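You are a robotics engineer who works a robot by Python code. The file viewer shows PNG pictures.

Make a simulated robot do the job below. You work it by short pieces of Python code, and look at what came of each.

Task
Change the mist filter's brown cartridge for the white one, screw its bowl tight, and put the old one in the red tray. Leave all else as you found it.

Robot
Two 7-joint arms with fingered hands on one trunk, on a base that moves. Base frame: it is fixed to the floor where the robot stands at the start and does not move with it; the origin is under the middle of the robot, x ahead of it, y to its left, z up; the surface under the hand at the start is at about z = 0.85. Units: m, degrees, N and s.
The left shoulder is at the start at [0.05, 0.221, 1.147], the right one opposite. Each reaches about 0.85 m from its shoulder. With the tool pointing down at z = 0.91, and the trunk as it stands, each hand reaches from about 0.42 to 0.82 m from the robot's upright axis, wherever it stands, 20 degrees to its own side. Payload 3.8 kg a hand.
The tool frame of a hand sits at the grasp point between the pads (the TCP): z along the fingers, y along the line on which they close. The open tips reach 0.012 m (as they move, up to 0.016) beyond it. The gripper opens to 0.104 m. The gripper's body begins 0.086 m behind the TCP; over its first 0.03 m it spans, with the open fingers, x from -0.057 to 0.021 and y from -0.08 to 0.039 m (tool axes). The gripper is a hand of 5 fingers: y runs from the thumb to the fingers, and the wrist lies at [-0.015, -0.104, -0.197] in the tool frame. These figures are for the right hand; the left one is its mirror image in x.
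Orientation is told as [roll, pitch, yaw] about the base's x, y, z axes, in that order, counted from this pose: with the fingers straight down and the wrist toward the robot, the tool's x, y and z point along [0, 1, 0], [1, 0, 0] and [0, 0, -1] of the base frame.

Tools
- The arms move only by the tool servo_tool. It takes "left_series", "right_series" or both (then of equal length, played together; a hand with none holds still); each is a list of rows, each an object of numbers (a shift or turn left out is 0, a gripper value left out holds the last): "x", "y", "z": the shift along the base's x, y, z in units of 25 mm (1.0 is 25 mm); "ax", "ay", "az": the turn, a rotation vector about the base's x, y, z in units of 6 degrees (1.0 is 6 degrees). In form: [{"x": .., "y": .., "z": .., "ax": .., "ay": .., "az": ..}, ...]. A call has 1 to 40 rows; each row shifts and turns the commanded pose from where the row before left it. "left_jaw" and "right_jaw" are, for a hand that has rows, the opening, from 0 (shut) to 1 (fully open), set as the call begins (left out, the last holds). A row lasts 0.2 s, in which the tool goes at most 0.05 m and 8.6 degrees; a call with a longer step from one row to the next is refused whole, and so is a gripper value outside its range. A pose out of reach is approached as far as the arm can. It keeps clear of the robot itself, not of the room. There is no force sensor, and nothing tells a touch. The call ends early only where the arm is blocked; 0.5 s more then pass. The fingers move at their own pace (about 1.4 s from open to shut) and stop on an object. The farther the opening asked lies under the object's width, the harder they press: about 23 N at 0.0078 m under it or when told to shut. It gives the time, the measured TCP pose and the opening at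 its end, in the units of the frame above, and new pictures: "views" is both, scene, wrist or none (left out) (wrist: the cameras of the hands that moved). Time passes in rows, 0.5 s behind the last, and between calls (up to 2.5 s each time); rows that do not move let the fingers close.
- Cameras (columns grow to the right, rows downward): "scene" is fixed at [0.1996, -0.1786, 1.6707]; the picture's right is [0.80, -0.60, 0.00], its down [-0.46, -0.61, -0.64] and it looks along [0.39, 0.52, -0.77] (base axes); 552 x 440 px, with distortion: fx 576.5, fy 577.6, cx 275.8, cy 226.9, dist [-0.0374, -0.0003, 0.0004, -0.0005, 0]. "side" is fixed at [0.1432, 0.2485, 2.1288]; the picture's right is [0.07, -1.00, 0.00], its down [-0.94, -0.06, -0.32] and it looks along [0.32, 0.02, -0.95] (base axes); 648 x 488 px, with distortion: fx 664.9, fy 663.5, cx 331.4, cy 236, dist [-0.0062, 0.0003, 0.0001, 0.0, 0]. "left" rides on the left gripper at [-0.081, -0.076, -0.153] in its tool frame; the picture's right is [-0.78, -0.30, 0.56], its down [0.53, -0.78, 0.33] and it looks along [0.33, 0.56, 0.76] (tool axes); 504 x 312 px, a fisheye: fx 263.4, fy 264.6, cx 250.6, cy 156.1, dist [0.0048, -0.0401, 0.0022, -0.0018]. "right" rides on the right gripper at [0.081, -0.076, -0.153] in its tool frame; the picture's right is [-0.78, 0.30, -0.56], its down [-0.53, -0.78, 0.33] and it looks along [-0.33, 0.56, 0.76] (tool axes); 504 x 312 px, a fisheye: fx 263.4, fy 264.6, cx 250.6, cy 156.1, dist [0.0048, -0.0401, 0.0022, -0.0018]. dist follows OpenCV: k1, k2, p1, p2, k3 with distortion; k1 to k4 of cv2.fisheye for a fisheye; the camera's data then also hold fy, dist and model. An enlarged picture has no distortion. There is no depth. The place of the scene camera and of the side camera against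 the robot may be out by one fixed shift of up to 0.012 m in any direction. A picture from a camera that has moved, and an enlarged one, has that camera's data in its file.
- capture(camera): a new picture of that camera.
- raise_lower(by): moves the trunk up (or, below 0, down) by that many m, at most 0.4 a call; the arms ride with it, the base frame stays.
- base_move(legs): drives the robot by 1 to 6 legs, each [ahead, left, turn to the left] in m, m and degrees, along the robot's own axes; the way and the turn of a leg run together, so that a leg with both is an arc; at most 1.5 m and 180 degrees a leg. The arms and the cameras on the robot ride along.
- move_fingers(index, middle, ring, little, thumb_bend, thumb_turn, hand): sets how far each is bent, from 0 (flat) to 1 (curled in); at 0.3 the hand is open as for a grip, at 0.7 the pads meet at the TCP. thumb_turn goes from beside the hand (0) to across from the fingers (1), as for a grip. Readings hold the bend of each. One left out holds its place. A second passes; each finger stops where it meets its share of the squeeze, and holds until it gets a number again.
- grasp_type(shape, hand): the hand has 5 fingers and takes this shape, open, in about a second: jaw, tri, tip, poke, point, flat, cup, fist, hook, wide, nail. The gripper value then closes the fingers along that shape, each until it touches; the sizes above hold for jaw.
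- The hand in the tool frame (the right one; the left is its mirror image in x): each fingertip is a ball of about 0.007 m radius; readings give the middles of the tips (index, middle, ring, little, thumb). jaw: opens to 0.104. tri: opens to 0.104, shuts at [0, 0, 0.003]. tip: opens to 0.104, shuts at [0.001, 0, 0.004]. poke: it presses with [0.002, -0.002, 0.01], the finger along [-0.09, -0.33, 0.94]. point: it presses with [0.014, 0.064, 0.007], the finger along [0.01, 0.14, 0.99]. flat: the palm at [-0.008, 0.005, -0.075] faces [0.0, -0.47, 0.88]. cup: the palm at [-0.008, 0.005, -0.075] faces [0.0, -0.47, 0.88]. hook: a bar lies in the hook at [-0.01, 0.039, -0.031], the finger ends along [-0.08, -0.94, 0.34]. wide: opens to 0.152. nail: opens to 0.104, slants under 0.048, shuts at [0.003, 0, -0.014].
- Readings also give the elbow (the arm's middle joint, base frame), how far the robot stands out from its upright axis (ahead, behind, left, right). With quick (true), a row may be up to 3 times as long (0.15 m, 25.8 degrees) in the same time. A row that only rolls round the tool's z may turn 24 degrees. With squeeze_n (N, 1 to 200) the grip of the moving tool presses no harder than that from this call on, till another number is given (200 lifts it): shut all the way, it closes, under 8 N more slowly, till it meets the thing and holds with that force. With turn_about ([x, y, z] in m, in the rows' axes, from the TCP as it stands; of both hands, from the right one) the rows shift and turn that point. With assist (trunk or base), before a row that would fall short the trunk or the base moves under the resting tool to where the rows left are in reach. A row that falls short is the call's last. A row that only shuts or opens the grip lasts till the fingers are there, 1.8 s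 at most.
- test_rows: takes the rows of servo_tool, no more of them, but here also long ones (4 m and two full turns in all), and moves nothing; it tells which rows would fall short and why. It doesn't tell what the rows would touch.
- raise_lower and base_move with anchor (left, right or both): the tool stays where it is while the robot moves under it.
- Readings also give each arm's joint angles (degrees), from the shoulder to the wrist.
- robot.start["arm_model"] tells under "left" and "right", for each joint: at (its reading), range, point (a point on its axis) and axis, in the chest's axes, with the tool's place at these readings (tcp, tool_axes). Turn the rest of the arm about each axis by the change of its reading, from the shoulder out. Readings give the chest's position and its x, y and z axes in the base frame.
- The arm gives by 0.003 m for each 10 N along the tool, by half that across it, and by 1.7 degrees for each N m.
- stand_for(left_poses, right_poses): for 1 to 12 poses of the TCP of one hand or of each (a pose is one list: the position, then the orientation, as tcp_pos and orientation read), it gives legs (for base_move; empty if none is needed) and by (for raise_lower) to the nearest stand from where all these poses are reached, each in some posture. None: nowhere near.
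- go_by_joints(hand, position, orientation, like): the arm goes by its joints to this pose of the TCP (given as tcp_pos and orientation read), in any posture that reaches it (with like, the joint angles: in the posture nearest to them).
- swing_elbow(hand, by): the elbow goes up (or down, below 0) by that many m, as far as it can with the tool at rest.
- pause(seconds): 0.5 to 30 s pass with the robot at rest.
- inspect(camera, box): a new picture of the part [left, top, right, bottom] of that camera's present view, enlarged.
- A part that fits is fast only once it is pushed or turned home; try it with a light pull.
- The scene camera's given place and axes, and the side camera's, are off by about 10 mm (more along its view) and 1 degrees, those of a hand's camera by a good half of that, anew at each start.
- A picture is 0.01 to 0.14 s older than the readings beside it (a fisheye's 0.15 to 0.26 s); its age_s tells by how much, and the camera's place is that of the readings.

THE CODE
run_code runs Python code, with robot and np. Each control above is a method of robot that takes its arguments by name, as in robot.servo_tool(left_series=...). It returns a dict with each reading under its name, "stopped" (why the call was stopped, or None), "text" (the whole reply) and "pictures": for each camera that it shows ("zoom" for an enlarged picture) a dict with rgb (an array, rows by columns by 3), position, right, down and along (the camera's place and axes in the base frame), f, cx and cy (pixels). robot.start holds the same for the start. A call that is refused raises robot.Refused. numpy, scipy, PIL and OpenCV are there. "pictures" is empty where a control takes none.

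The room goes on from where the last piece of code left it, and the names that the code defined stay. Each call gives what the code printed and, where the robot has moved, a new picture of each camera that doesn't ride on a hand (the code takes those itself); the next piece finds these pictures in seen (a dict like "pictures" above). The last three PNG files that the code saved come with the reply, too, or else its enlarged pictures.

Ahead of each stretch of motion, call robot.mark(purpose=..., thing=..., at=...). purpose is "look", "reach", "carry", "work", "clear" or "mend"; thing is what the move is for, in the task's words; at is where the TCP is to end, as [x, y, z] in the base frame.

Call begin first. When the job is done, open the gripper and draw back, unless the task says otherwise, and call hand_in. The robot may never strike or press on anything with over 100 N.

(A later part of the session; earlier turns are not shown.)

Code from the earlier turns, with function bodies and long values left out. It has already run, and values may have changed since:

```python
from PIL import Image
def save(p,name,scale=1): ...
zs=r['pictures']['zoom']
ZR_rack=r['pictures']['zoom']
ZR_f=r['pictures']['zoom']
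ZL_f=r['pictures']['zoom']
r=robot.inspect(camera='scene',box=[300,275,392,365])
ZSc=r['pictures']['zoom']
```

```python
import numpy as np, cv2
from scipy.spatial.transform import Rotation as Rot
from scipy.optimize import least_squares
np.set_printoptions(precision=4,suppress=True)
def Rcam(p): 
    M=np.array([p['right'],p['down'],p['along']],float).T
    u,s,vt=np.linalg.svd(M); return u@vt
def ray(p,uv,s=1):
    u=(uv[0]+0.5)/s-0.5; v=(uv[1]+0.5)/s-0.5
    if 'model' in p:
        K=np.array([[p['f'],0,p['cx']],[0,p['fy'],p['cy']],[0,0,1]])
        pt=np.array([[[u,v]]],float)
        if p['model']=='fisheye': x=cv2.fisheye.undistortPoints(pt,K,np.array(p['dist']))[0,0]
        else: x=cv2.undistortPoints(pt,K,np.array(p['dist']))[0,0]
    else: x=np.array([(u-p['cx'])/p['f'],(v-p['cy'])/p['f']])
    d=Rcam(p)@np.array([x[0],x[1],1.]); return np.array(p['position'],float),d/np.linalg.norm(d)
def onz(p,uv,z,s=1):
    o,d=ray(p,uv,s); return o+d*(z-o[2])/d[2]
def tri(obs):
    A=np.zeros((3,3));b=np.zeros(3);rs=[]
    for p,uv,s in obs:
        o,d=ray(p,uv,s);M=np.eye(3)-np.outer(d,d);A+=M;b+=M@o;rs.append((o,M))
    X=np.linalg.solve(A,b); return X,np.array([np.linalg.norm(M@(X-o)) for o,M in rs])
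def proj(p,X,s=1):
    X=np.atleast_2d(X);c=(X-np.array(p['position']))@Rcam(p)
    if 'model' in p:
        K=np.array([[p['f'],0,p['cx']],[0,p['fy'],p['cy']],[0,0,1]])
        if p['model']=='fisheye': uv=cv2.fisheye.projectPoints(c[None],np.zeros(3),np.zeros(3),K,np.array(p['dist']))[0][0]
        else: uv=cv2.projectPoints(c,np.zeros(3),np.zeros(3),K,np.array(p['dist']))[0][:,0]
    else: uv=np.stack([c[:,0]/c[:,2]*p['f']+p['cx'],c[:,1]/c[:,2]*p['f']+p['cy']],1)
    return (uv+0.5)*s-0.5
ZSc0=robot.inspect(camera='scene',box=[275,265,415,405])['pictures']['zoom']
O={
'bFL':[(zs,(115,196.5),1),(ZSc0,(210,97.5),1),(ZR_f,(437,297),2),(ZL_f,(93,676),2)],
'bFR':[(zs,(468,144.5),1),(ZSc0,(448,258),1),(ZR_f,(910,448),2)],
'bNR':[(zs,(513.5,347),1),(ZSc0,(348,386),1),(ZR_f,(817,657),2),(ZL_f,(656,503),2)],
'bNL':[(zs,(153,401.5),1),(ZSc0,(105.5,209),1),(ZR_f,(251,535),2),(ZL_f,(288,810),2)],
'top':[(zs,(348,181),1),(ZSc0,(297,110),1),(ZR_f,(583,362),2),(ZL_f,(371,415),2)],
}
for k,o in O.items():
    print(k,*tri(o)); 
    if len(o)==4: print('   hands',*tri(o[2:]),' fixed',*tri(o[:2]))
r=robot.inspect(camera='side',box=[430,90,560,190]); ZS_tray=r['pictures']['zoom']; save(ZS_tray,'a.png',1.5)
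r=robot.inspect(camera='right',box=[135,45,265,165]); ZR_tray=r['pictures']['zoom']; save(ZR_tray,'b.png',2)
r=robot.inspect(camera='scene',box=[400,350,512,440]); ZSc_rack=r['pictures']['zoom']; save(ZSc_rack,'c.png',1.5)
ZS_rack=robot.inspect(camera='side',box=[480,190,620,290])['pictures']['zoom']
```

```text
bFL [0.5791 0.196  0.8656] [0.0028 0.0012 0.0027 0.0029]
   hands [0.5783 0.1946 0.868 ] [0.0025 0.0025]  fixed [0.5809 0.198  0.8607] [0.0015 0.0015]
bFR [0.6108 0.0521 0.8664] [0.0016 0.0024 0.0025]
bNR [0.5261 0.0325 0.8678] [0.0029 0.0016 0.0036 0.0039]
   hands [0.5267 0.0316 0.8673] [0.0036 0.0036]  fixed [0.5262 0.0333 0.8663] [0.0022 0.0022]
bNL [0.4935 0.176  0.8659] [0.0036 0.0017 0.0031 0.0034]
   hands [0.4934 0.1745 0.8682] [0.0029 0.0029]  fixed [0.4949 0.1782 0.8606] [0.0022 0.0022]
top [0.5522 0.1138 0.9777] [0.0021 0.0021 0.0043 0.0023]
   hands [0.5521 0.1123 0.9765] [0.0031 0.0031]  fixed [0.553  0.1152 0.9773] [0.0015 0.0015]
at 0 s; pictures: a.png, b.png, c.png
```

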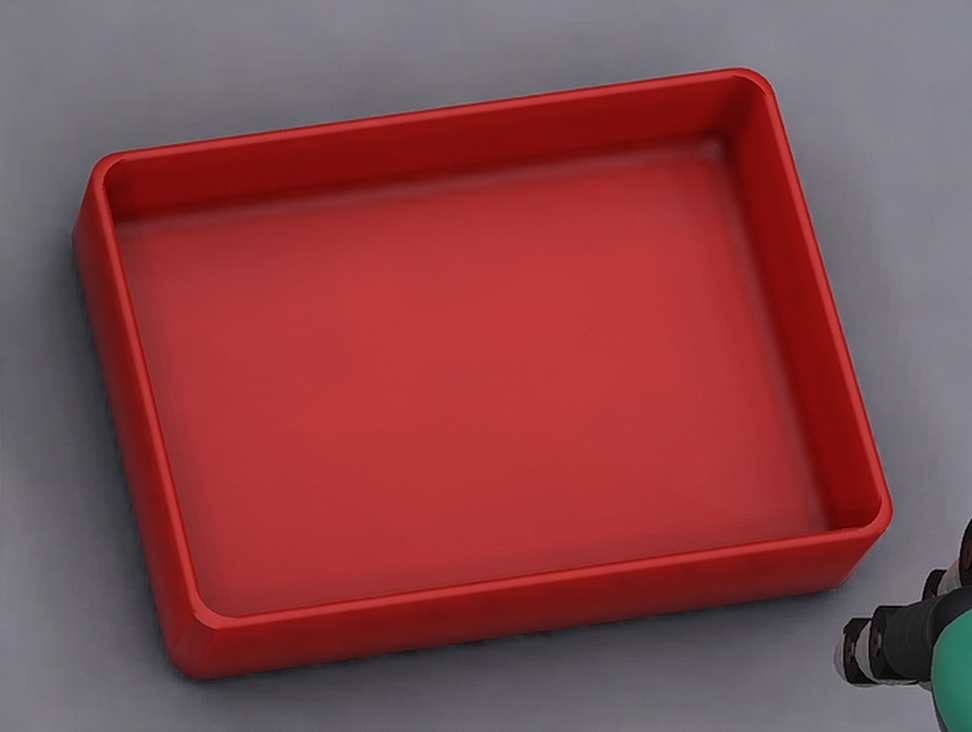

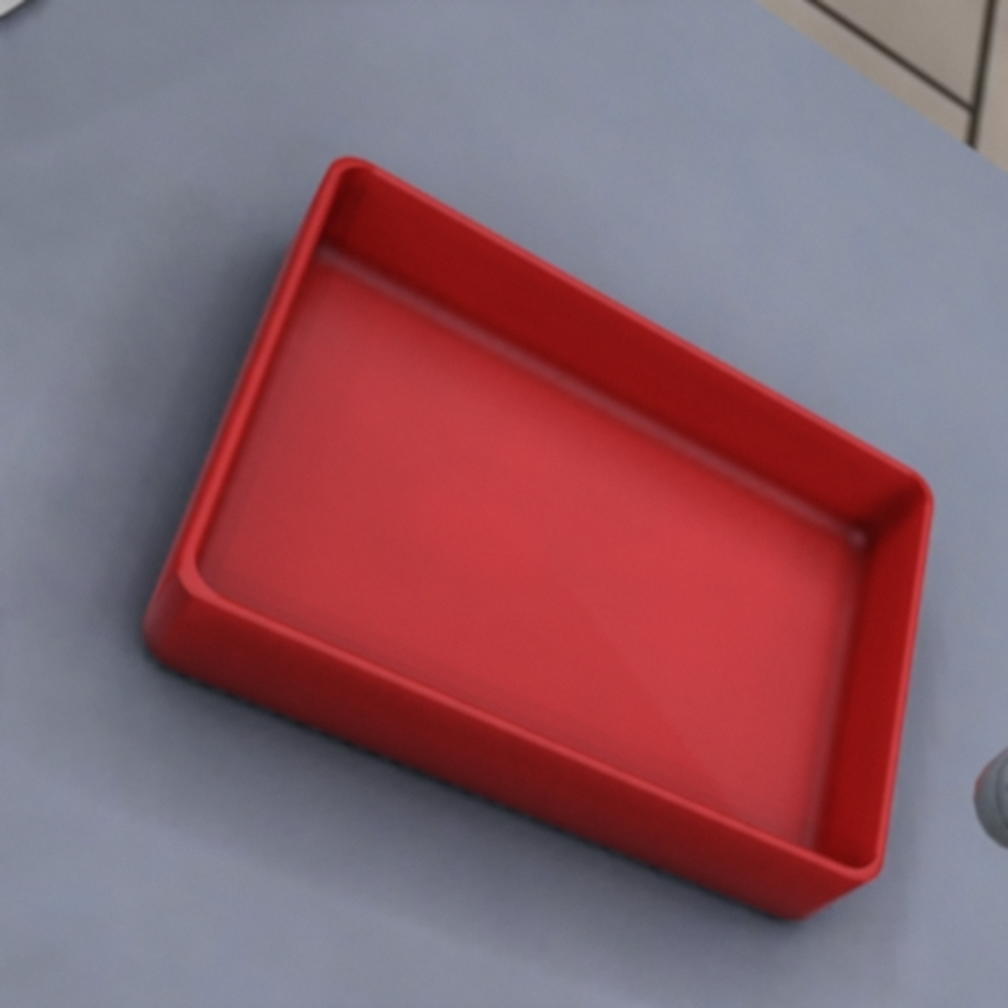

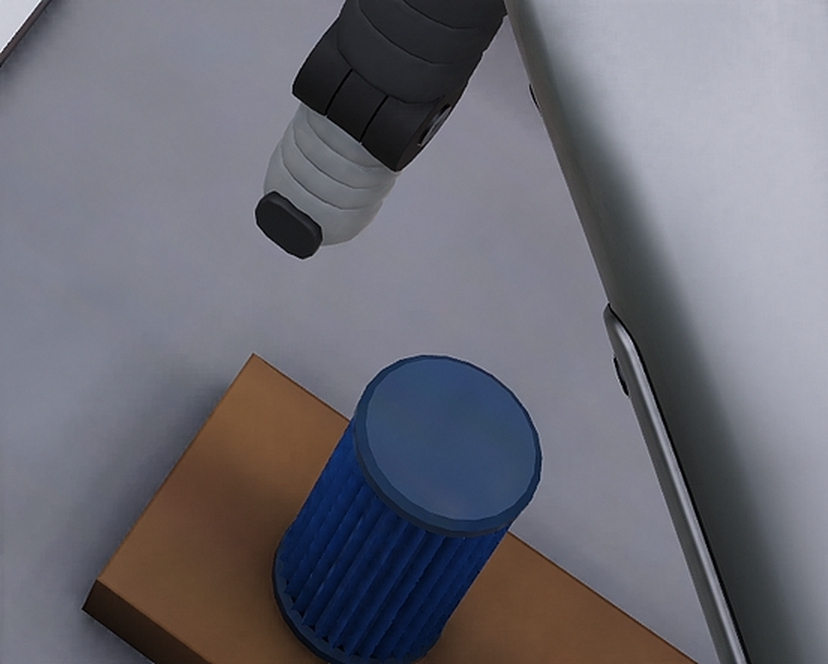

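```python
OBS=[]
def add(name,cam,p,uv,s=1,sig=1.0): OBS.append((name,cam,p,np.array(uv,float),s,sig))
camof={id(zs):'side',id(ZSc0):'scene',id(ZR_f):'right',id(ZL_f):'left'}
for k,o in O.items():
    for p,uv,s in o: add(k,camof[id(p)],p,uv,s)
for k,o in {'cFL':[(zs,(86,178),1),(ZSc0,(206,76),1),(ZR_f,(418,264),2),(ZL_f,(56,684),2)],
 'cFR':[(zs,(487,119),1),(ZSc0,(476,257),1),(ZR_f,(945,437),2)],
 'cNR':[(zs,(543,368),1),(ZSc0,(354,415),1),(ZR_f,(836,690),2),(ZL_f,(719,496),2)],
 'cNL':[(zs,(133,430),1),(ZSc0,(77,213),1),(ZR_f,(179,558),2),(ZL_f,(291,849),2)]}.items():
    for p,uv,s in o: add(k,camof[id(p)],p,uv,s,1.5)
add('rFL','side',ZS_rack,(54,232));add('rFL','scene',ZSc_rack,(254,353),1.5);add('rFL','right',ZR_rack,(207,275),2);add('rFL','left',ZL_f,(747,237),2)
add('rNL','side',ZS_rack,(85,366));add('rNL','scene',ZSc_rack,(97,579),1.5);add('rNL','right',ZR_rack,(129,515),2);add('rNL','left',ZL_f,(989,293),2)
add('blue','side',ZS_rack,(211,229),1,2);add('blue','scene',ZSc_rack,(452,438),1.5);add('blue','right',ZR_rack,(431,387),2)
for k,a,b in [('tFL',(103,160),(342,162)),('tFR',(762,76),(927,488)),('tNR',(884,521),(873,871)),('tNL',(203,620),(186,582))]:
    add(k,'side',ZS_tray,a,1.5,3);add(k,'right',ZR_tray,b,2,3)
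add('tFL','left',ZL_f,(12,118),2,3);add('tNL','left',ZL_f,(270,189),2,3)
CAMS=['scene','side','left','right']
COR={c:np.zeros(6) for c in CAMS}
def corr(p,cam,x=None):
    x=COR[cam] if x is None else x
    R=Rcam(p);R2=R@Rot.from_rotvec(x[:3]).as_matrix()
    q=dict(p);q['position']=np.array(p['position'])+R@x[3:];q['right'],q['down'],q['along']=R2.T
    return q
def bundle(extra=None,verbose=True):
    names=sorted({o[0] for o in OBS}); names=[n for n in names if sum(o[0]==n for o in OBS)>1]
    X0=np.array([tri([(o[2],o[3],o[4]) for o in OBS if o[0]==n])[0] for n in names])
    obs=[o for o in OBS if o[0] in names]
    pre=[]
    for n,cam,p,uv,s,sig in obs:
        o,d=ray(p,uv,s);R=Rcam(p);pre.append((names.index(n),CAMS.index(cam),R,o,R.T@d,p['f']/sig))
    def res(x):
        C=x[:24].reshape(4,6);X=x[24:].reshape(-1,3);r=[]
        dR=[Rot.from_rotvec(c[:3]).as_matrix() for c in C]
        for i,ci,R,o,dc,w in pre:
            c=dR[ci].T@(R.T@(X[i]-o)-C[ci,3:]);c/=np.linalg.norm(c)
            r+=list((c-dc)*min(w,1500)/0.7)
        for ci in range(4):
            sr,st=(np.radians(0.8),0.010) if ci<2 else (np.radians(0.45),0.004)
            r+=list(C[ci,:3]/sr)+list(C[ci,3:]/st)
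        P=dict(zip(names,X))
        for g in (['bFL','bFR','bNR','bNL'],['cFL','cFR','cNR','cNL'],['rFL','rNL']):
            zz=np.array([P[n][2] for n in g]);r+=list((zz-zz.mean())/0.0002)
        zz=np.array([P[n][2] for n in ['tFL','tFR','tNR','tNL']]);r+=list((zz-zz.mean())/0.001)
        r+=list((np.mean([P[n] for n in ['bFL','bFR','bNR','bNL']],0)-P['top'])[:2]/0.0005)
        if extra: r+=list(extra(P,C))
        return np.array(r)
    s=least_squares(res,np.r_[np.zeros(24),X0.ravel()],loss='soft_l1',x_scale=0.001)
    for i,c in enumerate(CAMS): COR[c]=s.x[6*i:6*i+6].copy()
    P=dict(zip(names,s.x[24:].reshape(-1,3)))
    cov=np.linalg.inv(s.jac.T@s.jac);sd=np.sqrt(np.diag(cov))
    if verbose:
        for c in CAMS: print(c,np.degrees(COR[c][:3]),COR[c][3:]*1000)
        for i,n in enumerate(names): print(n,P[n],sd[24+3*i:27+3*i]*1000,[round(float(np.linalg.norm(s.fun[3*j:3*j+3])),1) for j,o in enumerate(obs) if o[0]==n])
    return P
P=bundle()
```

```text
scene [ 0.3624 -0.0162  0.1731] [-0.3997  9.0836 -9.9944]
side [-0.0092  0.0784 -0.26  ] [2.8132 0.8467 6.9496]
left [-0.11    0.2309  0.3932] [-0.4556  1.6728 -1.7251]
right [-0.1777  0.1936 -0.3358] [-0.0738 -3.3638  1.4341]
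bFL [0.579  0.1941 0.8609] [4.2445 3.565  7.0084] [0.2, 0.3, 0.8, 0.1]
bFR [0.6124 0.0494 0.8609] [4.4735 3.6588 7.0079] [0.1, 0.2, 0.6]
bNL [0.4929 0.1742 0.8609] [3.8012 3.4161 7.0045] [0.3, 0.2, 0.3, 0.3]
bNR [0.5262 0.0294 0.8609] [3.9696 3.6193 7.0054] [0.1, 0.3, 0.2, 0.4]
blue [ 0.5677 -0.0909  0.9454] [4.2668 4.3476 6.2769] [0.4, 0.1, 0.3]
cFL [0.5865 0.2065 0.8597] [4.3464 3.6444 7.0542] [0.1, 0.4, 0.1, 1.0]
cFR [0.6246 0.0416 0.8597] [4.6183 3.7318 7.0544] [0.3, 0.2, 0.2]
cNL [0.4805 0.1817 0.8597] [3.7994 3.4516 7.0512] [0.2, 0.3, 0.3, 0.3]
cNR [0.5188 0.0173 0.8597] [3.9825 3.685  7.052 ] [0.4, 0.3, 0.2, 0.1]
rFL [ 0.5884 -0.0451  0.8704] [4.4176 4.1096 7.0133] [0.4, 0.3, 0.6, 0.2]
rNL [ 0.5297 -0.0583  0.8704] [4.0899 4.1327 7.0102] [0.9, 0.3, 0.1, 0.5]
tFL [0.8508 0.0614 0.8922] [6.9548 4.3203 7.2891] [0.8, 1.6, 0.8]
tFR [ 0.8929 -0.1277  0.8922] [7.5224 5.5097 7.3155] [0.3, 0.4]
tNL [0.71   0.0302 0.8922] [5.3665 3.9728 7.2817] [0.5, 0.4, 0.6]
tNR [ 0.7544 -0.1585  0.8923] [6.0706 5.4328 7.328 ] [0.4, 0.6]
top [0.5525 0.1116 0.9734] [3.9482 3.3344 5.63  ] [0.4, 0.4, 1.0, 0.5]
at 0 s; pictures: none, as the robot has not moved
```

```python
from PIL import ImageDraw
def circ(c,r,n=90):
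    a=np.linspace(0,2*np.pi,n); return np.c_[c[0]+r*np.cos(a),c[1]+r*np.sin(a),np.full(n,c[2])]
def overlay(p,cam,items,name,s=2,crop=None):
    q=corr(p,cam); im=Image.fromarray(p['rgb']); im=im.resize((int(im.width*s),int(im.height*s)),Image.LANCZOS); d=ImageDraw.Draw(im)
    for pts,col in items:
        uv=proj(q,pts,s)
        for u,v in uv: d.ellipse([u-1,v-1,u+1,v+1],fill=col)
    if crop: im=im.crop(crop)
    im.save(name)
def fitcirc(sets,c0,r0,fixxy=False):
    rs=[ray(corr(p,cam),uv,s) for p,cam,s,uvs in sets for uv in uvs]
    def f(x):
        c=np.array([c0[0],c0[1],x[2]]) if fixxy else x[:3]
        return [np.linalg.norm((o+d*(c[2]-o[2])/d[2]-c)[:2])-x[3] for o,d in rs]+[1e-6*(x[0]-c0[0]),1e-6*(x[1]-c0[1])]
    s=least_squares(f,np.r_[c0,r0],x_scale=0.001);return s.x,np.abs(s.fun).max()
C=P['top']
print('brown top',fitcirc([(ZSc,'scene',2,[(503,245),(610,157),(714,240),(610,331)])],C,0.015,True))
print('bowl top face',fitcirc([(ZSc,'scene',2,[(615,67),(540,82),(690,85),(470,135)])],C+[0,0,0.01],0.02,True))
print('collar top',fitcirc([(ZSc,'scene',2,[(386,420),(397,500),(443,556),(520,596),(600,603),(682,583),(745,520),(771,450),(410,340),(755,375)])],C-[0,0,0.05],0.03,True))
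print('collar bottom',fitcirc([(ZSc,'scene',2,[(392,570),(440,630),(510,665),(590,672),(670,655),(735,595)])],C-[0,0,0.07],0.03,True))
print('boss bottom',fitcirc([(ZSc,'scene',2,[(353,540),(380,650),(460,712),(560,734),(660,715),(730,660),(760,600)])],C-[0,0,0.07],0.03,True))
print('neck top inner',fitcirc([(ZSc,'scene',2,[(455,440),(480,515),(570,558),(660,530),(692,460)])],C-[0,0,0.07],0.02,True))
print('neck top outer',fitcirc([(ZSc,'scene',2,[(434,440),(465,525),(570,578),(675,545),(713,460)])],C-[0,0,0.07],0.02,True))
B=P['blue']
print('blue top',fitcirc([(ZR_rack,'right',2,[(431,315),(497,388),(431,460),(366,388)])],B,0.015))
W=onz(corr(ZR_rack,'right'),(714,460),B[2],2);print('white',W)
print('white top',fitcirc([(ZR_rack,'right',2,[(714,391),(771,460),(714,530),(657,460)])],W,0.015,True))
print('white base',fitcirc([(ZR_rack,'right',2,[(533,488),(545,525),(585,548),(545,447),(580,426)])],W-[0,0,0.07],0.015,True))
print('blue base',fitcirc([(ZR_rack,'right',2,[(265,425),(280,470),(322,490),(280,383)])],B-[0,0,0.07],0.015,True))
for uv in [(781,501),(830,512),(824,575),(773,564),(914,466)]: print(onz(corr(ZR_rack,'right'),uv,P['rFL'][2],2))
c=lambda z:np.r_[C[:2],z]
items=[(circ(c(C[2]),0.016),'red'),(circ(c(0.985),0.022),'yellow'),(circ(c(0.978),0.027),'lime'),(circ(c(0.922),0.029),'cyan'),(circ(c(0.905),0.029),'cyan')]
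overlay(ZSc,'scene',items,'a.png');overlay(ZL_f,'left',items,'b.png',3,(400,400,1100,1200));overlay(zs,'side',items,'c.png')
```

```text
brown top (array([0.5525, 0.1116, 0.9743, 0.0153]), np.float64(0.00038900907240635614))
bowl top face (array([0.5525, 0.1116, 0.9856, 0.0235]), np.float64(0.0005011368836227957))
collar top (array([0.5525, 0.1116, 0.9213, 0.0298]), np.float64(0.001066354108192051))
collar bottom (array([0.5525, 0.1116, 0.9004, 0.0299]), np.float64(0.0005090588652955121))
boss bottom (array([0.5525, 0.1116, 0.8854, 0.0324]), np.float64(0.0010851932984402568))
neck top inner (array([0.5525, 0.1116, 0.9153, 0.0183]), np.float64(0.00015857653612791692))
neck top outer (array([0.5525, 0.1116, 0.9152, 0.0215]), np.float64(0.00018162666462948063))
blue top (array([0.4687, 0.0017, 1.281 , 0.    ]), np.float64(9.90386765957001e-08))
white [ 0.584  -0.163   0.9454]
white top (array([ 0.584 , -0.163 ,  0.9461,  0.0162]), np.float64(0.0002183900136317543))
white base (array([ 0.584 , -0.163 ,  0.8761,  0.0165]), np.float64(0.0003646755835338168))
blue base (array([ 0.5677, -0.0909,  0.875 ,  0.0165]), np.float64(0.0007094542437535885))
[ 0.6087 -0.2259  0.8704]
[ 0.6131 -0.2435  0.8704]
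[ 0.5951 -0.2481  0.8704]
[ 0.5908 -0.23    0.8704]
[ 0.6399 -0.2687  0.8704]
at 0 s; pictures: a.png, b.png, c.png
```

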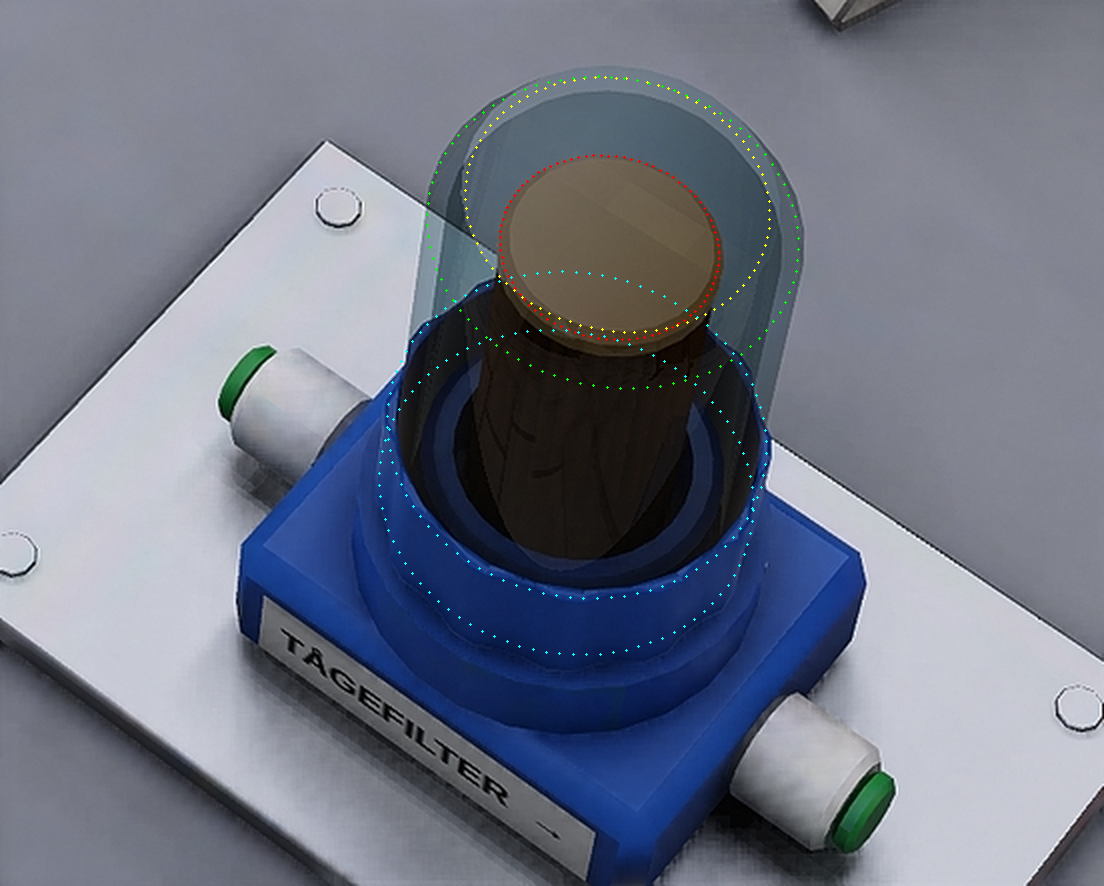

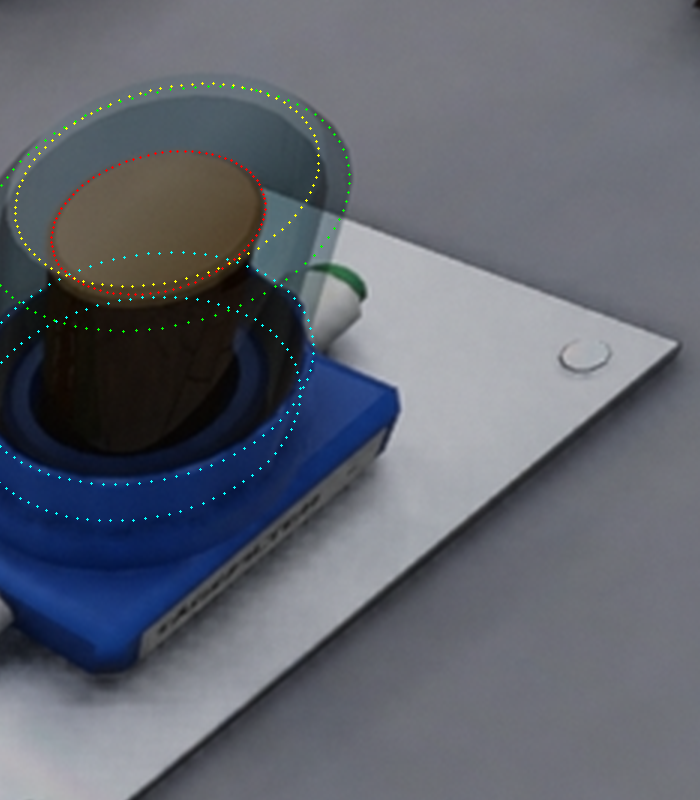

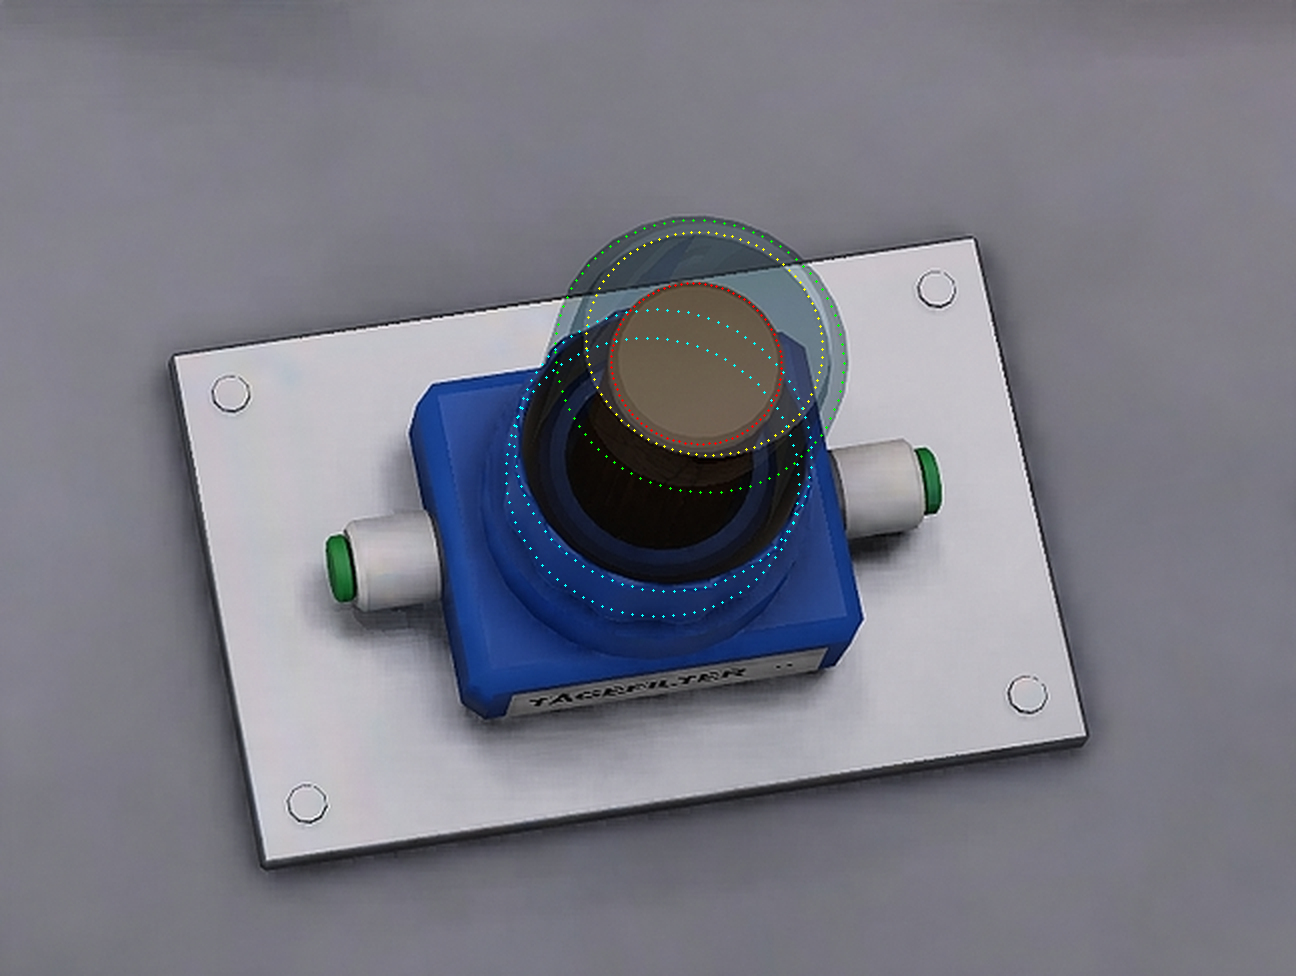

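```python
R_0=np.array([[0,1,0],[1,0,0],[0,0,-1]],float).T
def Rtool(o): return Rot.from_euler('xyz',o,degrees=True).as_matrix()@R_0
S=dict(robot.start)
def tips(st,h): return np.array(st[h+'_tcp_pos'])+np.array(st[h+'_fingertips'])@Rtool(st[h+'_orientation']).T
def ball(c,r,p):
    d=c-p['position'];d=d/np.linalg.norm(d);a=np.cross(d,[0.3,0.1,1]);a/=np.linalg.norm(a);b=np.cross(d,a)
    t=np.linspace(0,2*np.pi,24);return c+r*(np.outer(np.cos(t),a)+np.outer(np.sin(t),b))
z=robot.inspect(camera='scene',box=[130,55,260,185])['pictures']['zoom']
overlay(z,'scene',[(ball(t,0.007,z),'red') for t in tips(S,'left')],'a.png',2)
overlay(ZSc_rack,'scene',[(ball(t,0.007,z),'red') for t in tips(S,'right')],'b.png',1.5)
z=robot.inspect(camera='right',box=[200,90,400,310])['pictures']['zoom']
overlay(z,'right',[(ball(t,0.007,z),'red') for t in tips(S,'right')],'c.png',2)
def rows(dp,drot=(0,0,0),n=1):
    return [dict(x=dp[0]/.025/n,y=dp[1]/.025/n,z=dp[2]/.025/n,ax=drot[0]/6/n,ay=drot[1]/6/n,az=drot[2]/6/n) for _ in range(n)]
G=np.array([0.5525,0.1116,0.957])
d=G-np.array(S['left_tcp_pos'])
for sg in (1,-1):
    r=robot.test_rows(left_series=rows(d,n=2)+rows([0,0,0],[0,0,sg*240],24)); print(sg,r['text'])
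```

```text
1 left hand would fall short: row 18, 19, 20, 21, 22, 23, 24, 25, 26 (row 18: joint 3, 6, 7 at its end (1 is at the shoulder); short by 0.002 m and 12.0 degrees; another posture of the arm reaches the last pose; with assist the robot looks for a place from which the rows are in reach)
left fingertips at the last pose, as now bent (base frame): [[0.517, 0.064, 0.955], [0.531, 0.055, 0.954], [0.546, 0.045, 0.958], [0.56, 0.041, 0.977], [0.581, 0.162, 0.956]]
-1 left hand would fall short: row 23, 24, 25, 26 (row 23: joint 6, 7 at its end (1 is at the shoulder); short by 0.003 m and 11.0 degrees; another posture of the arm reaches the last pose; with assist the robot looks for a place from which the rows are in reach)
left fingertips at the last pose, as now bent (base frame): [[0.528, 0.165, 0.955], [0.512, 0.157, 0.954], [0.497, 0.149, 0.958], [0.486, 0.139, 0.977], [0.581, 0.06, 0.956]]
at 0 s; pictures: scene, side, a.png, b.png, c.png
```

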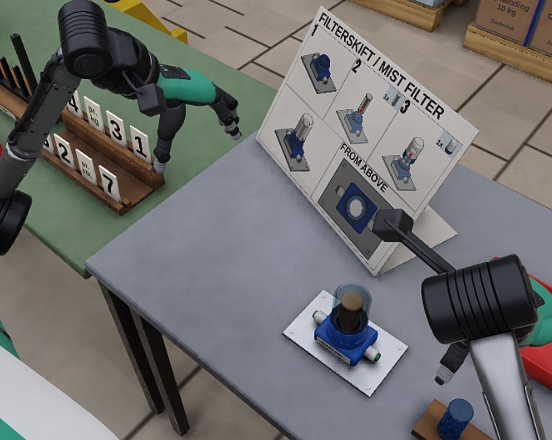

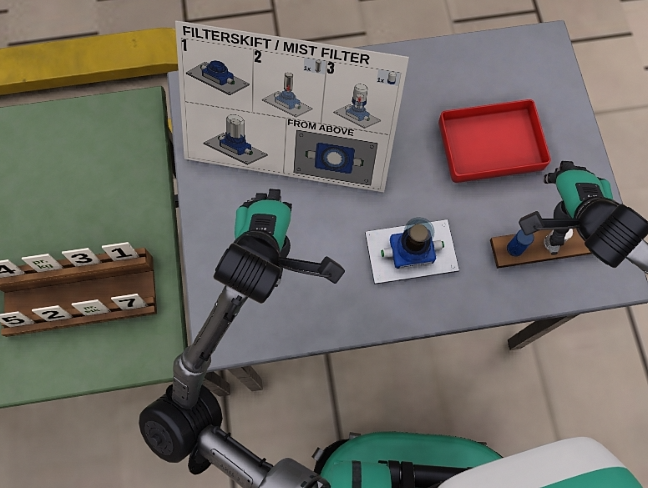

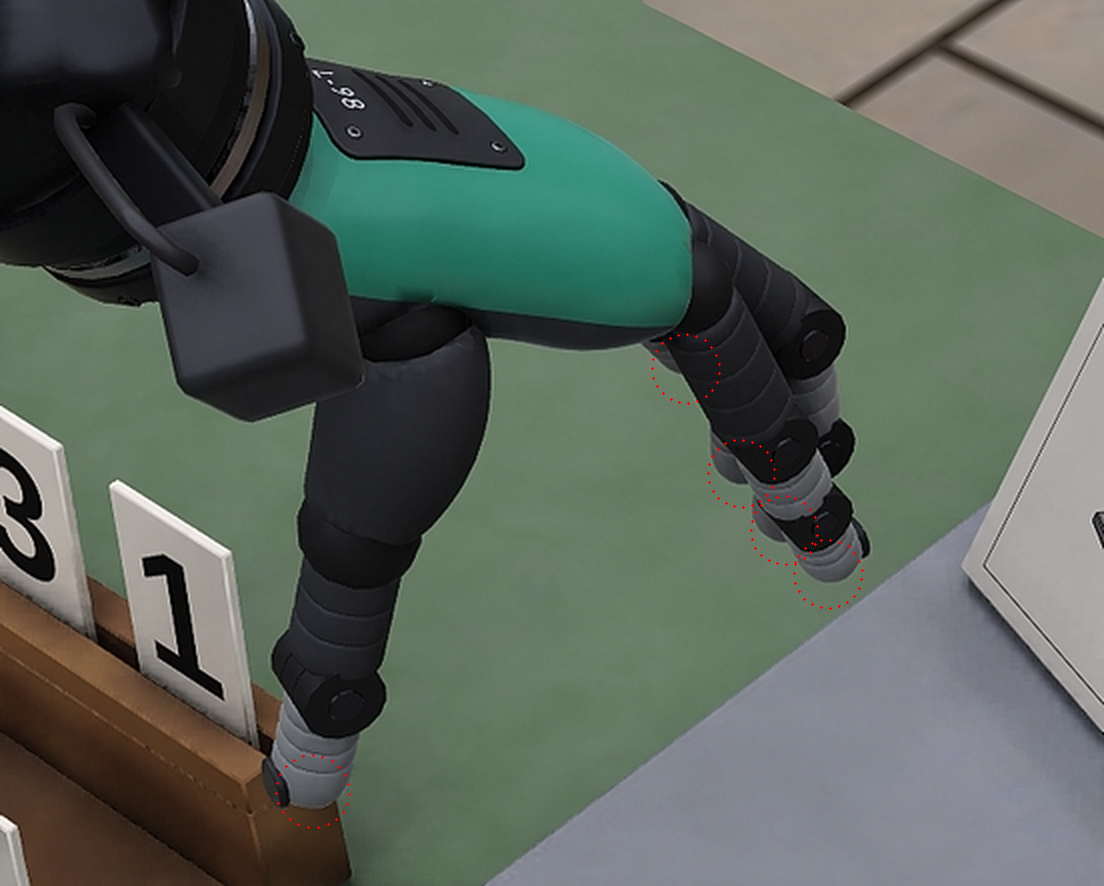

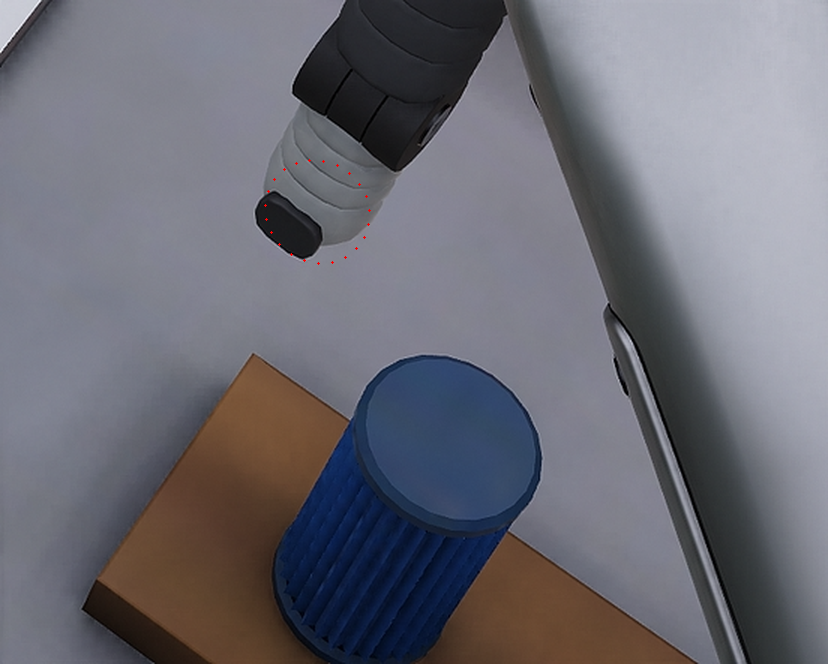

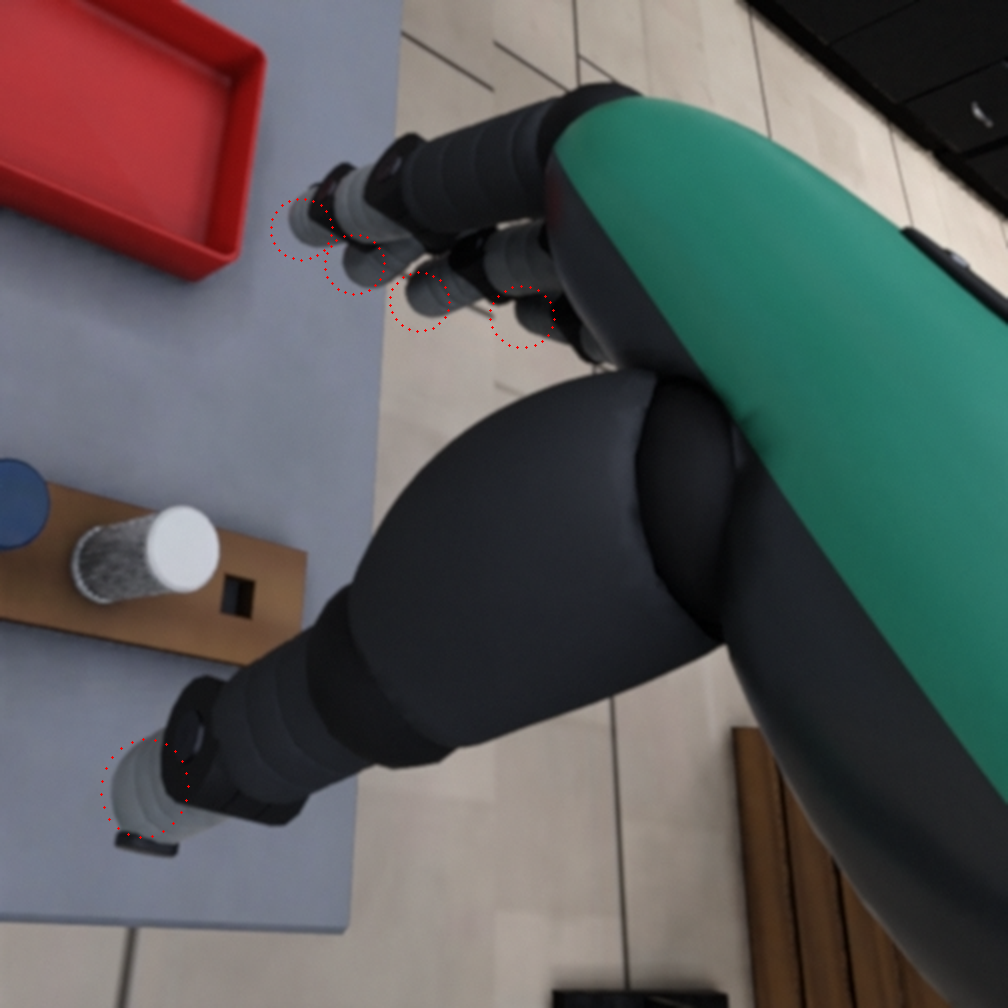

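```python
sc=corr(S['pictures']['scene'],'scene'); sd=corr(S['pictures']['side'],'side')
for n,a,b in [('top left',(321,5),(176,21)),('top right',(480,132),(409,57)),('bot right',(376,277),(384,192)),('bot left',(256,138),(184,160))]:
    print(n,*tri([(sc,a,1),(sd,b,1)]))
for uv in [(190,370),(640,303),(567,21),(168,72)]: print('table',onz(sd,uv,0.855))
# arm model
AM=robot.start['arm_model']
def fk(h,q,st):
    m=AM[h];pts=np.array(m['point'],float);ax=np.array(m['axis'],float);tcp=np.array(m['tcp'],float);T=np.array(m['tool_axes'],float).T
    for i in range(7):
        R=Rot.from_rotvec(ax[i]/np.linalg.norm(ax[i])*np.radians(q[i]-m['at'][i])).as_matrix();o=pts[i].copy()
        pts[i+1:]=(pts[i+1:]-o)@R.T+o;ax[i+1:]=ax[i+1:]@R.T;tcp=R@(tcp-o)+o;T=R@T
    Cc=np.array(st['chest axes'],float).T;c0=np.array(st['chest position'])
    return pts@Cc.T+c0,Cc@tcp+c0,Cc@T
for h in ('left','right'): print(fk(h,S[h+'_joint angles'],S))
d=G+[0,0,0.07]-np.array(S['left_tcp_pos'])
for y0,y1 in [(-150,60),(-180,45),(-135,45)]:
    r=robot.test_rows(left_series=rows(d,[0,0,y0],12)+rows([0,0,-0.07],n=2)+rows([0,0,0],[0,0,y1-y0],20)); print(y0,y1,r['text'])
print(r.keys())
```

```text
top left [0.8687 0.5735 1.1217] [0.0005 0.0005]
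top right [0.8275 0.1556 1.1165] [0. 0.]
bot right [0.677  0.1722 0.8568] [0.0006 0.0006]
bot left [0.7204 0.5921 0.8574] [0.0024 0.0024]
table [0.2878 0.5196 0.855 ]
table [ 0.4798 -0.337   0.855 ]
table [ 1.1271 -0.222   0.855 ]
table [0.9275 0.6588 0.855 ]
(array([[0.0513, 0.1515, 1.1463],
       [0.0513, 0.2205, 1.1463],
       [0.0862, 0.2961, 1.1189],
       [0.1875, 0.471 , 1.0766],
       [0.2534, 0.4504, 1.161 ],
       [0.3528, 0.3589, 1.3384],
       [0.3859, 0.3589, 1.2946]]), array([0.4575, 0.3438, 1.1414]), array([[-0.0002,  1.    ,  0.001 ],
       [ 1.    ,  0.0002, -0.0006],
       [-0.0006,  0.001 , -1.    ]]))
(array([[ 0.0513, -0.1527,  1.1463],
       [ 0.0513, -0.2217,  1.1463],
       [ 0.1257, -0.268 ,  1.1474],
       [ 0.3127, -0.3541,  1.1644],
       [ 0.3712, -0.2794,  1.2182],
       [ 0.4381, -0.0962,  1.3263],
       [ 0.4712, -0.0961,  1.2824]]), array([ 0.5428, -0.0808,  1.1293]), array([[-0.0009,  1.    ,  0.0014],
       [ 1.    ,  0.001 ,  0.0013],
       [ 0.0013,  0.0014, -1.    ]]))
-150 60 every row is in reach
left fingertips at the last pose, as now bent (base frame): [[0.585, 0.159, 0.955], [0.571, 0.169, 0.954], [0.557, 0.178, 0.958], [0.542, 0.183, 0.977], [0.522, 0.061, 0.956]]
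-180 45 left hand would fall short: row 12, 13 (row 12: joint 5, 6 at its end (1 is at the shoulder); short by 0.023 m and 16.0 degrees; another posture of the arm reaches the last pose; with assist the robot looks for a place from which the rows are in reach)
left fingertips at the last pose, as now bent (base frame): [[0.596, 0.149, 0.955], [0.585, 0.161, 0.954], [0.574, 0.174, 0.958], [0.561, 0.183, 0.977], [0.509, 0.07, 0.956]]
-135 45 every row is in reach
left fingertips at the last pose, as now bent (base frame): [[0.596, 0.149, 0.955], [0.585, 0.161, 0.954], [0.574, 0.174, 0.958], [0.561, 0.183, 0.977], [0.509, 0.07, 0.956]]
dict_keys(['stopped', 'text', 'every row is in reach', 'left fingertips at the last pose, as now bent (base frame)', 'pictures'])
at 0 s; pictures: scene, side
```

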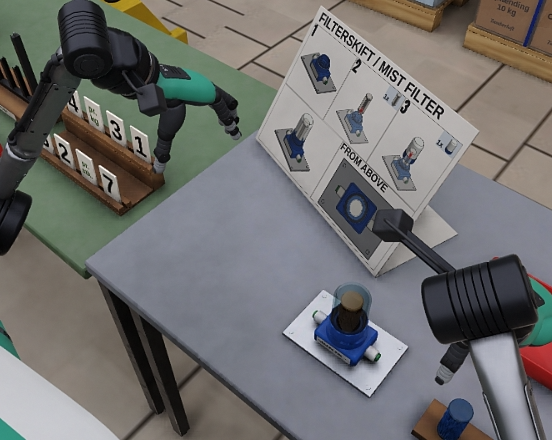

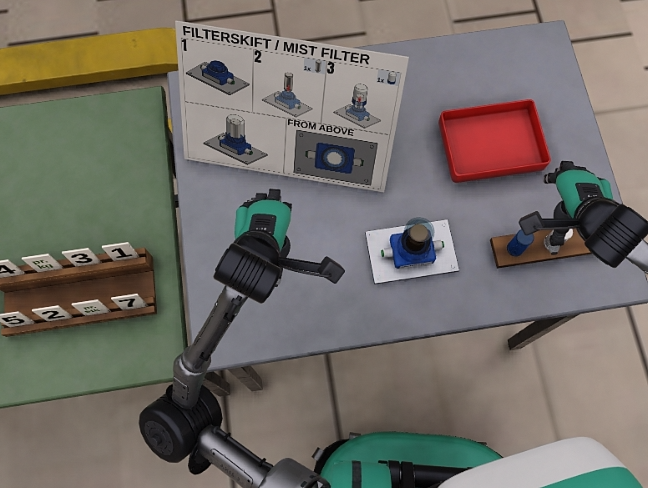

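```python
CMD={h:dict(p=np.array(S[h+'_tcp_pos'],float),R=Rot.from_euler('xyz',S[h+'_orientation'],degrees=True)) for h in ('left','right')}
LOG=[]
def upd(r):
    for k,v in r.items():
        if k not in('pictures','text'): S[k]=v
    LOG.append({k:v for k,v in r.items() if k!='pictures'})
def show(h):
    print(f"t={S['time_s']} {h} pos",S[h+'_tcp_pos'],'ori',S[h+'_orientation'],'w',S[h+'_width'],'stopped',S['stopped'],'\n   bend',S[h+'_bend'],'\n   tips',S[h+'_fingertips'],'\n   q',S[h+'_joint angles'],'chest',S['chest position'])
def ease(n,k=2):
    w=np.array([min(1,(i+1)/(k+1),(n-i)/(k+1)) for i in range(n)]);return np.cumsum(w)/w.sum()
def mkrows(ps,Rs):
    out=[]
    for i in range(1,len(ps)):
        d=(ps[i]-ps[i-1])/.025;a=np.degrees((Rs[i]*Rs[i-1].inv()).as_rotvec())/6
        out.append(dict(x=float(d[0]),y=float(d[1]),z=float(d[2]),ax=float(a[0]),ay=float(a[1]),az=float(a[2])))
    return out
def cur(h): return np.array(S[h+'_tcp_pos'],float),np.array(S[h+'_orientation'],float)
def path(h,ctrl,ori,n,k=2,p0=None,o0=None):
    """Bezier from the present pose through control points; orientation (euler) interpolated"""
    a,b=cur(h);p0=a if p0 is None else np.array(p0,float);o0=b if o0 is None else np.array(o0,float)
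    Pp=np.array([p0]+[np.array(c,float) for c in ctrl]);from math import comb
    m=len(Pp)-1;tt=np.linspace(0,1,400)
    B=sum(comb(m,i)*np.outer(tt**i*(1-tt)**(m-i),Pp[i]) for i in range(m+1))
    L=np.r_[0,np.cumsum(np.linalg.norm(np.diff(B,axis=0),axis=1))];L=L/L[-1] if L[-1]>1e-9 else tt
    s=np.r_[0,ease(n,k)]
    ps=np.array([[np.interp(u,L,B[:,j]) for j in range(3)] for u in s])
    Rs=[Rot.from_euler('xyz',o0+(np.array(ori,float)-o0)*u,degrees=True) for u in s]
    return mkrows(ps,Rs)
def go(h,rws,jaw=None,**kw):
    a={h+'_series':rws}
    if jaw is not None:a[h+'_jaw']=jaw
    r=robot.servo_tool(**a,**kw);upd(r);show(h);return r
rw=path('left',[[0.53,0.15,1.12],[0.5525,0.1116,1.035]],[0,0,-140],20)
print(max(abs(r['az'])*6 for r in rw), robot.test_rows(left_series=rw)['text'])
robot.mark(purpose='reach',thing="the mist filter's bowl",at=[0.5525,0.1116,0.957])
r=robot.grasp_type(shape='tri',hand='left');upd(r);show('left')
r=go('left',rw,jaw=0.85,views='wrist');L1=r['pictures']['left'];save(L1,'a.png',2);print(r['text'])
```

```text
7.772222216129116 every row is in reach
left fingertips at the last pose, as now bent (base frame): [[0.503, 0.078, 1.032], [0.513, 0.065, 1.031], [0.524, 0.051, 1.035], [0.535, 0.042, 1.054], [0.596, 0.149, 1.034]]
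t=0.9 left pos [0.4574, 0.345, 1.1413] ori [0.0, -0.1, -0.1] w 0.102 stopped None 
   bend [0.31, 0.3, 0.92, 0.92, 0.3, 0.97] 
   tips [[-0.0079, 0.0574, 0.0029], [0.0088, 0.0596, 0.0043], [0.0247, -0.0083, -0.0494], [0.0357, -0.0099, -0.0549], [0.0003, -0.0592, 0.0018]] 
   q [59.9, 59.7, -5.4, 115.2, 66.7, -111.5, 26.2] chest [0.012, -0.0005, 1.1517]
t=5.3 left pos [0.552, 0.1115, 1.035] ori [-0.1, 0.0, -139.9] w 0.0879 stopped None 
   bend [0.36, 0.36, 0.95, 0.96, 0.37, 0.98] 
   tips [[-0.0086, 0.0505, 0.0041], [0.0085, 0.0509, 0.0045], [0.0256, -0.0063, -0.0553], [0.0359, -0.0079, -0.0621], [0.0004, -0.0522, 0.003]] 
   q [99.5, 16.4, -72.3, 42.8, 114.6, -115.3, -102.1] chest [0.0102, 0.0002, 1.1537]
time_s: 5.3
left_tcp_pos: [0.552, 0.1115, 1.035]
left_orientation: [-0.1, 0.0, -139.9]
left_width: 0.0879
left_shape: tri
left_bend: [0.36, 0.36, 0.95, 0.96, 0.37, 0.98]
left_fingertips: [[-0.0086, 0.0505, 0.0041], [0.0085, 0.0509, 0.0045], [0.0256, -0.0063, -0.0553], [0.0359, -0.0079, -0.0621], [0.0004, -0.0522, 0.003]]
left_joint angles: [99.5, 16.4, -72.3, 42.8, 114.6, -115.3, -102.1]
left_elbow: [0.3382, 0.2778, 1.1619]
right_tcp_pos: [0.5423, -0.0816, 1.1287]
right_orientation: [0.0, 0.1, -0.1]
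right_width: 0.1038
right_shape: jaw
right_bend: [0.3, 0.3, 0.3, 0.3, 0.3, 0.97]
right_fingertips: [[0.006, 0.058, 0.0033], [-0.0105, 0.0594, 0.0038], [-0.0286, 0.0589, 0.0001], [-0.0431, 0.0568, -0.0191], [-0.0008, -0.0583, 0.0022]]
right_joint angles: [98.7, 32.0, -60.9, 100.0, -119.0, 101.7, -122.9]
right_elbow: [0.3125, -0.3528, 1.1672]
left joints allow a turn about the tool's z of: [0.0, -270.0]
trunk travel left (down, up): [-0.225, 0.231]
robot x, y, heading: [-0.0004, 0.0034, -0.0]
stands out: [0.702, 0.316, 0.35, 0.43]
chest position: [0.0102, 0.0002, 1.1537]
chest axes: [[0.9901, 0.0001, -0.1401], [0.0, 1.0, 0.0001], [0.1401, -0.0001, 0.9901]]
at 5 s; pictures: scene, side, a.png
```

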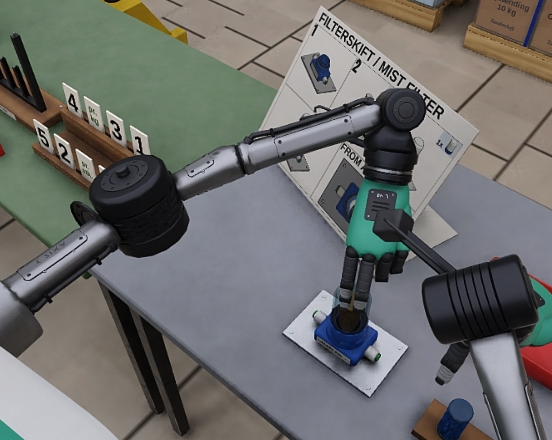

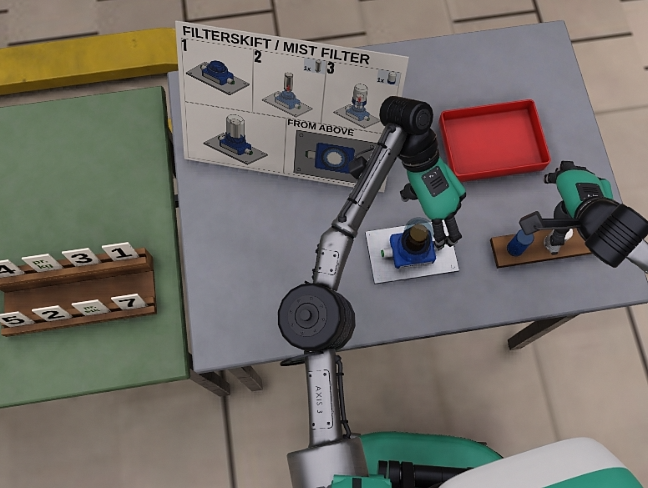

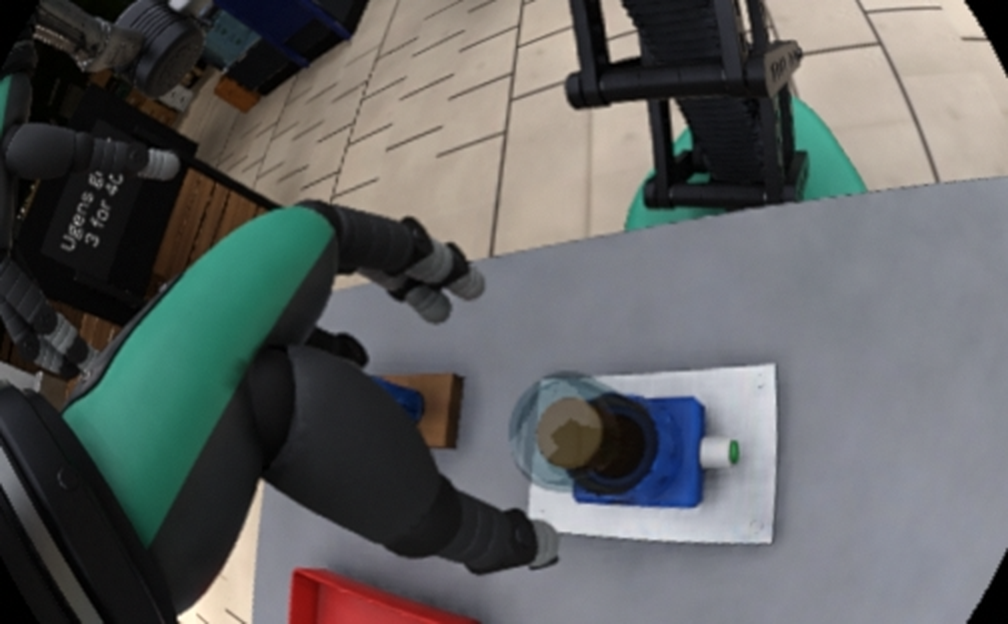

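```python
ZL1=robot.inspect(camera='left',box=[240,160,400,290])['pictures']['zoom'];save(ZL1,'a.png',2)
ZSc1=robot.inspect(camera='scene',box=[315,225,425,335])['pictures']['zoom']
overlay(ZSc1,'scene',[(ball(t,0.007,ZSc1),'red') for t in tips(S,'left')],'b.png',2)
ZR1=robot.inspect(camera='right',box=[0,0,200,200])['pictures']['zoom']
overlay(ZR1,'right',[(ball(t,0.007,ZR1),'red') for t in tips(S,'left')],'c.png',2)
for k in ['bFL','bFR','bNL','bNR','cFL','cFR','cNL','cNR','top','rFL','rNL']: print(k,proj(corr(ZL1,'left'),P[k],2))
```

```text
bFL [[828.08   676.5296]]
bFR [[178.9439 605.4241]]
bNL [[781.4269 243.9546]]
bNR [[194.23   272.3182]]
cFL [[895.9156 739.7774]]
cFR [[145.2476 642.9712]]
cNL [[828.1928 197.0078]]
cNR [[167.2114 241.123 ]]
top [[248.0261 367.1089]]
rFL [[-78.1905 420.2628]]
rNL [[-55.4956 227.2778]]
at 5 s; pictures: a.png, b.png, c.png
```

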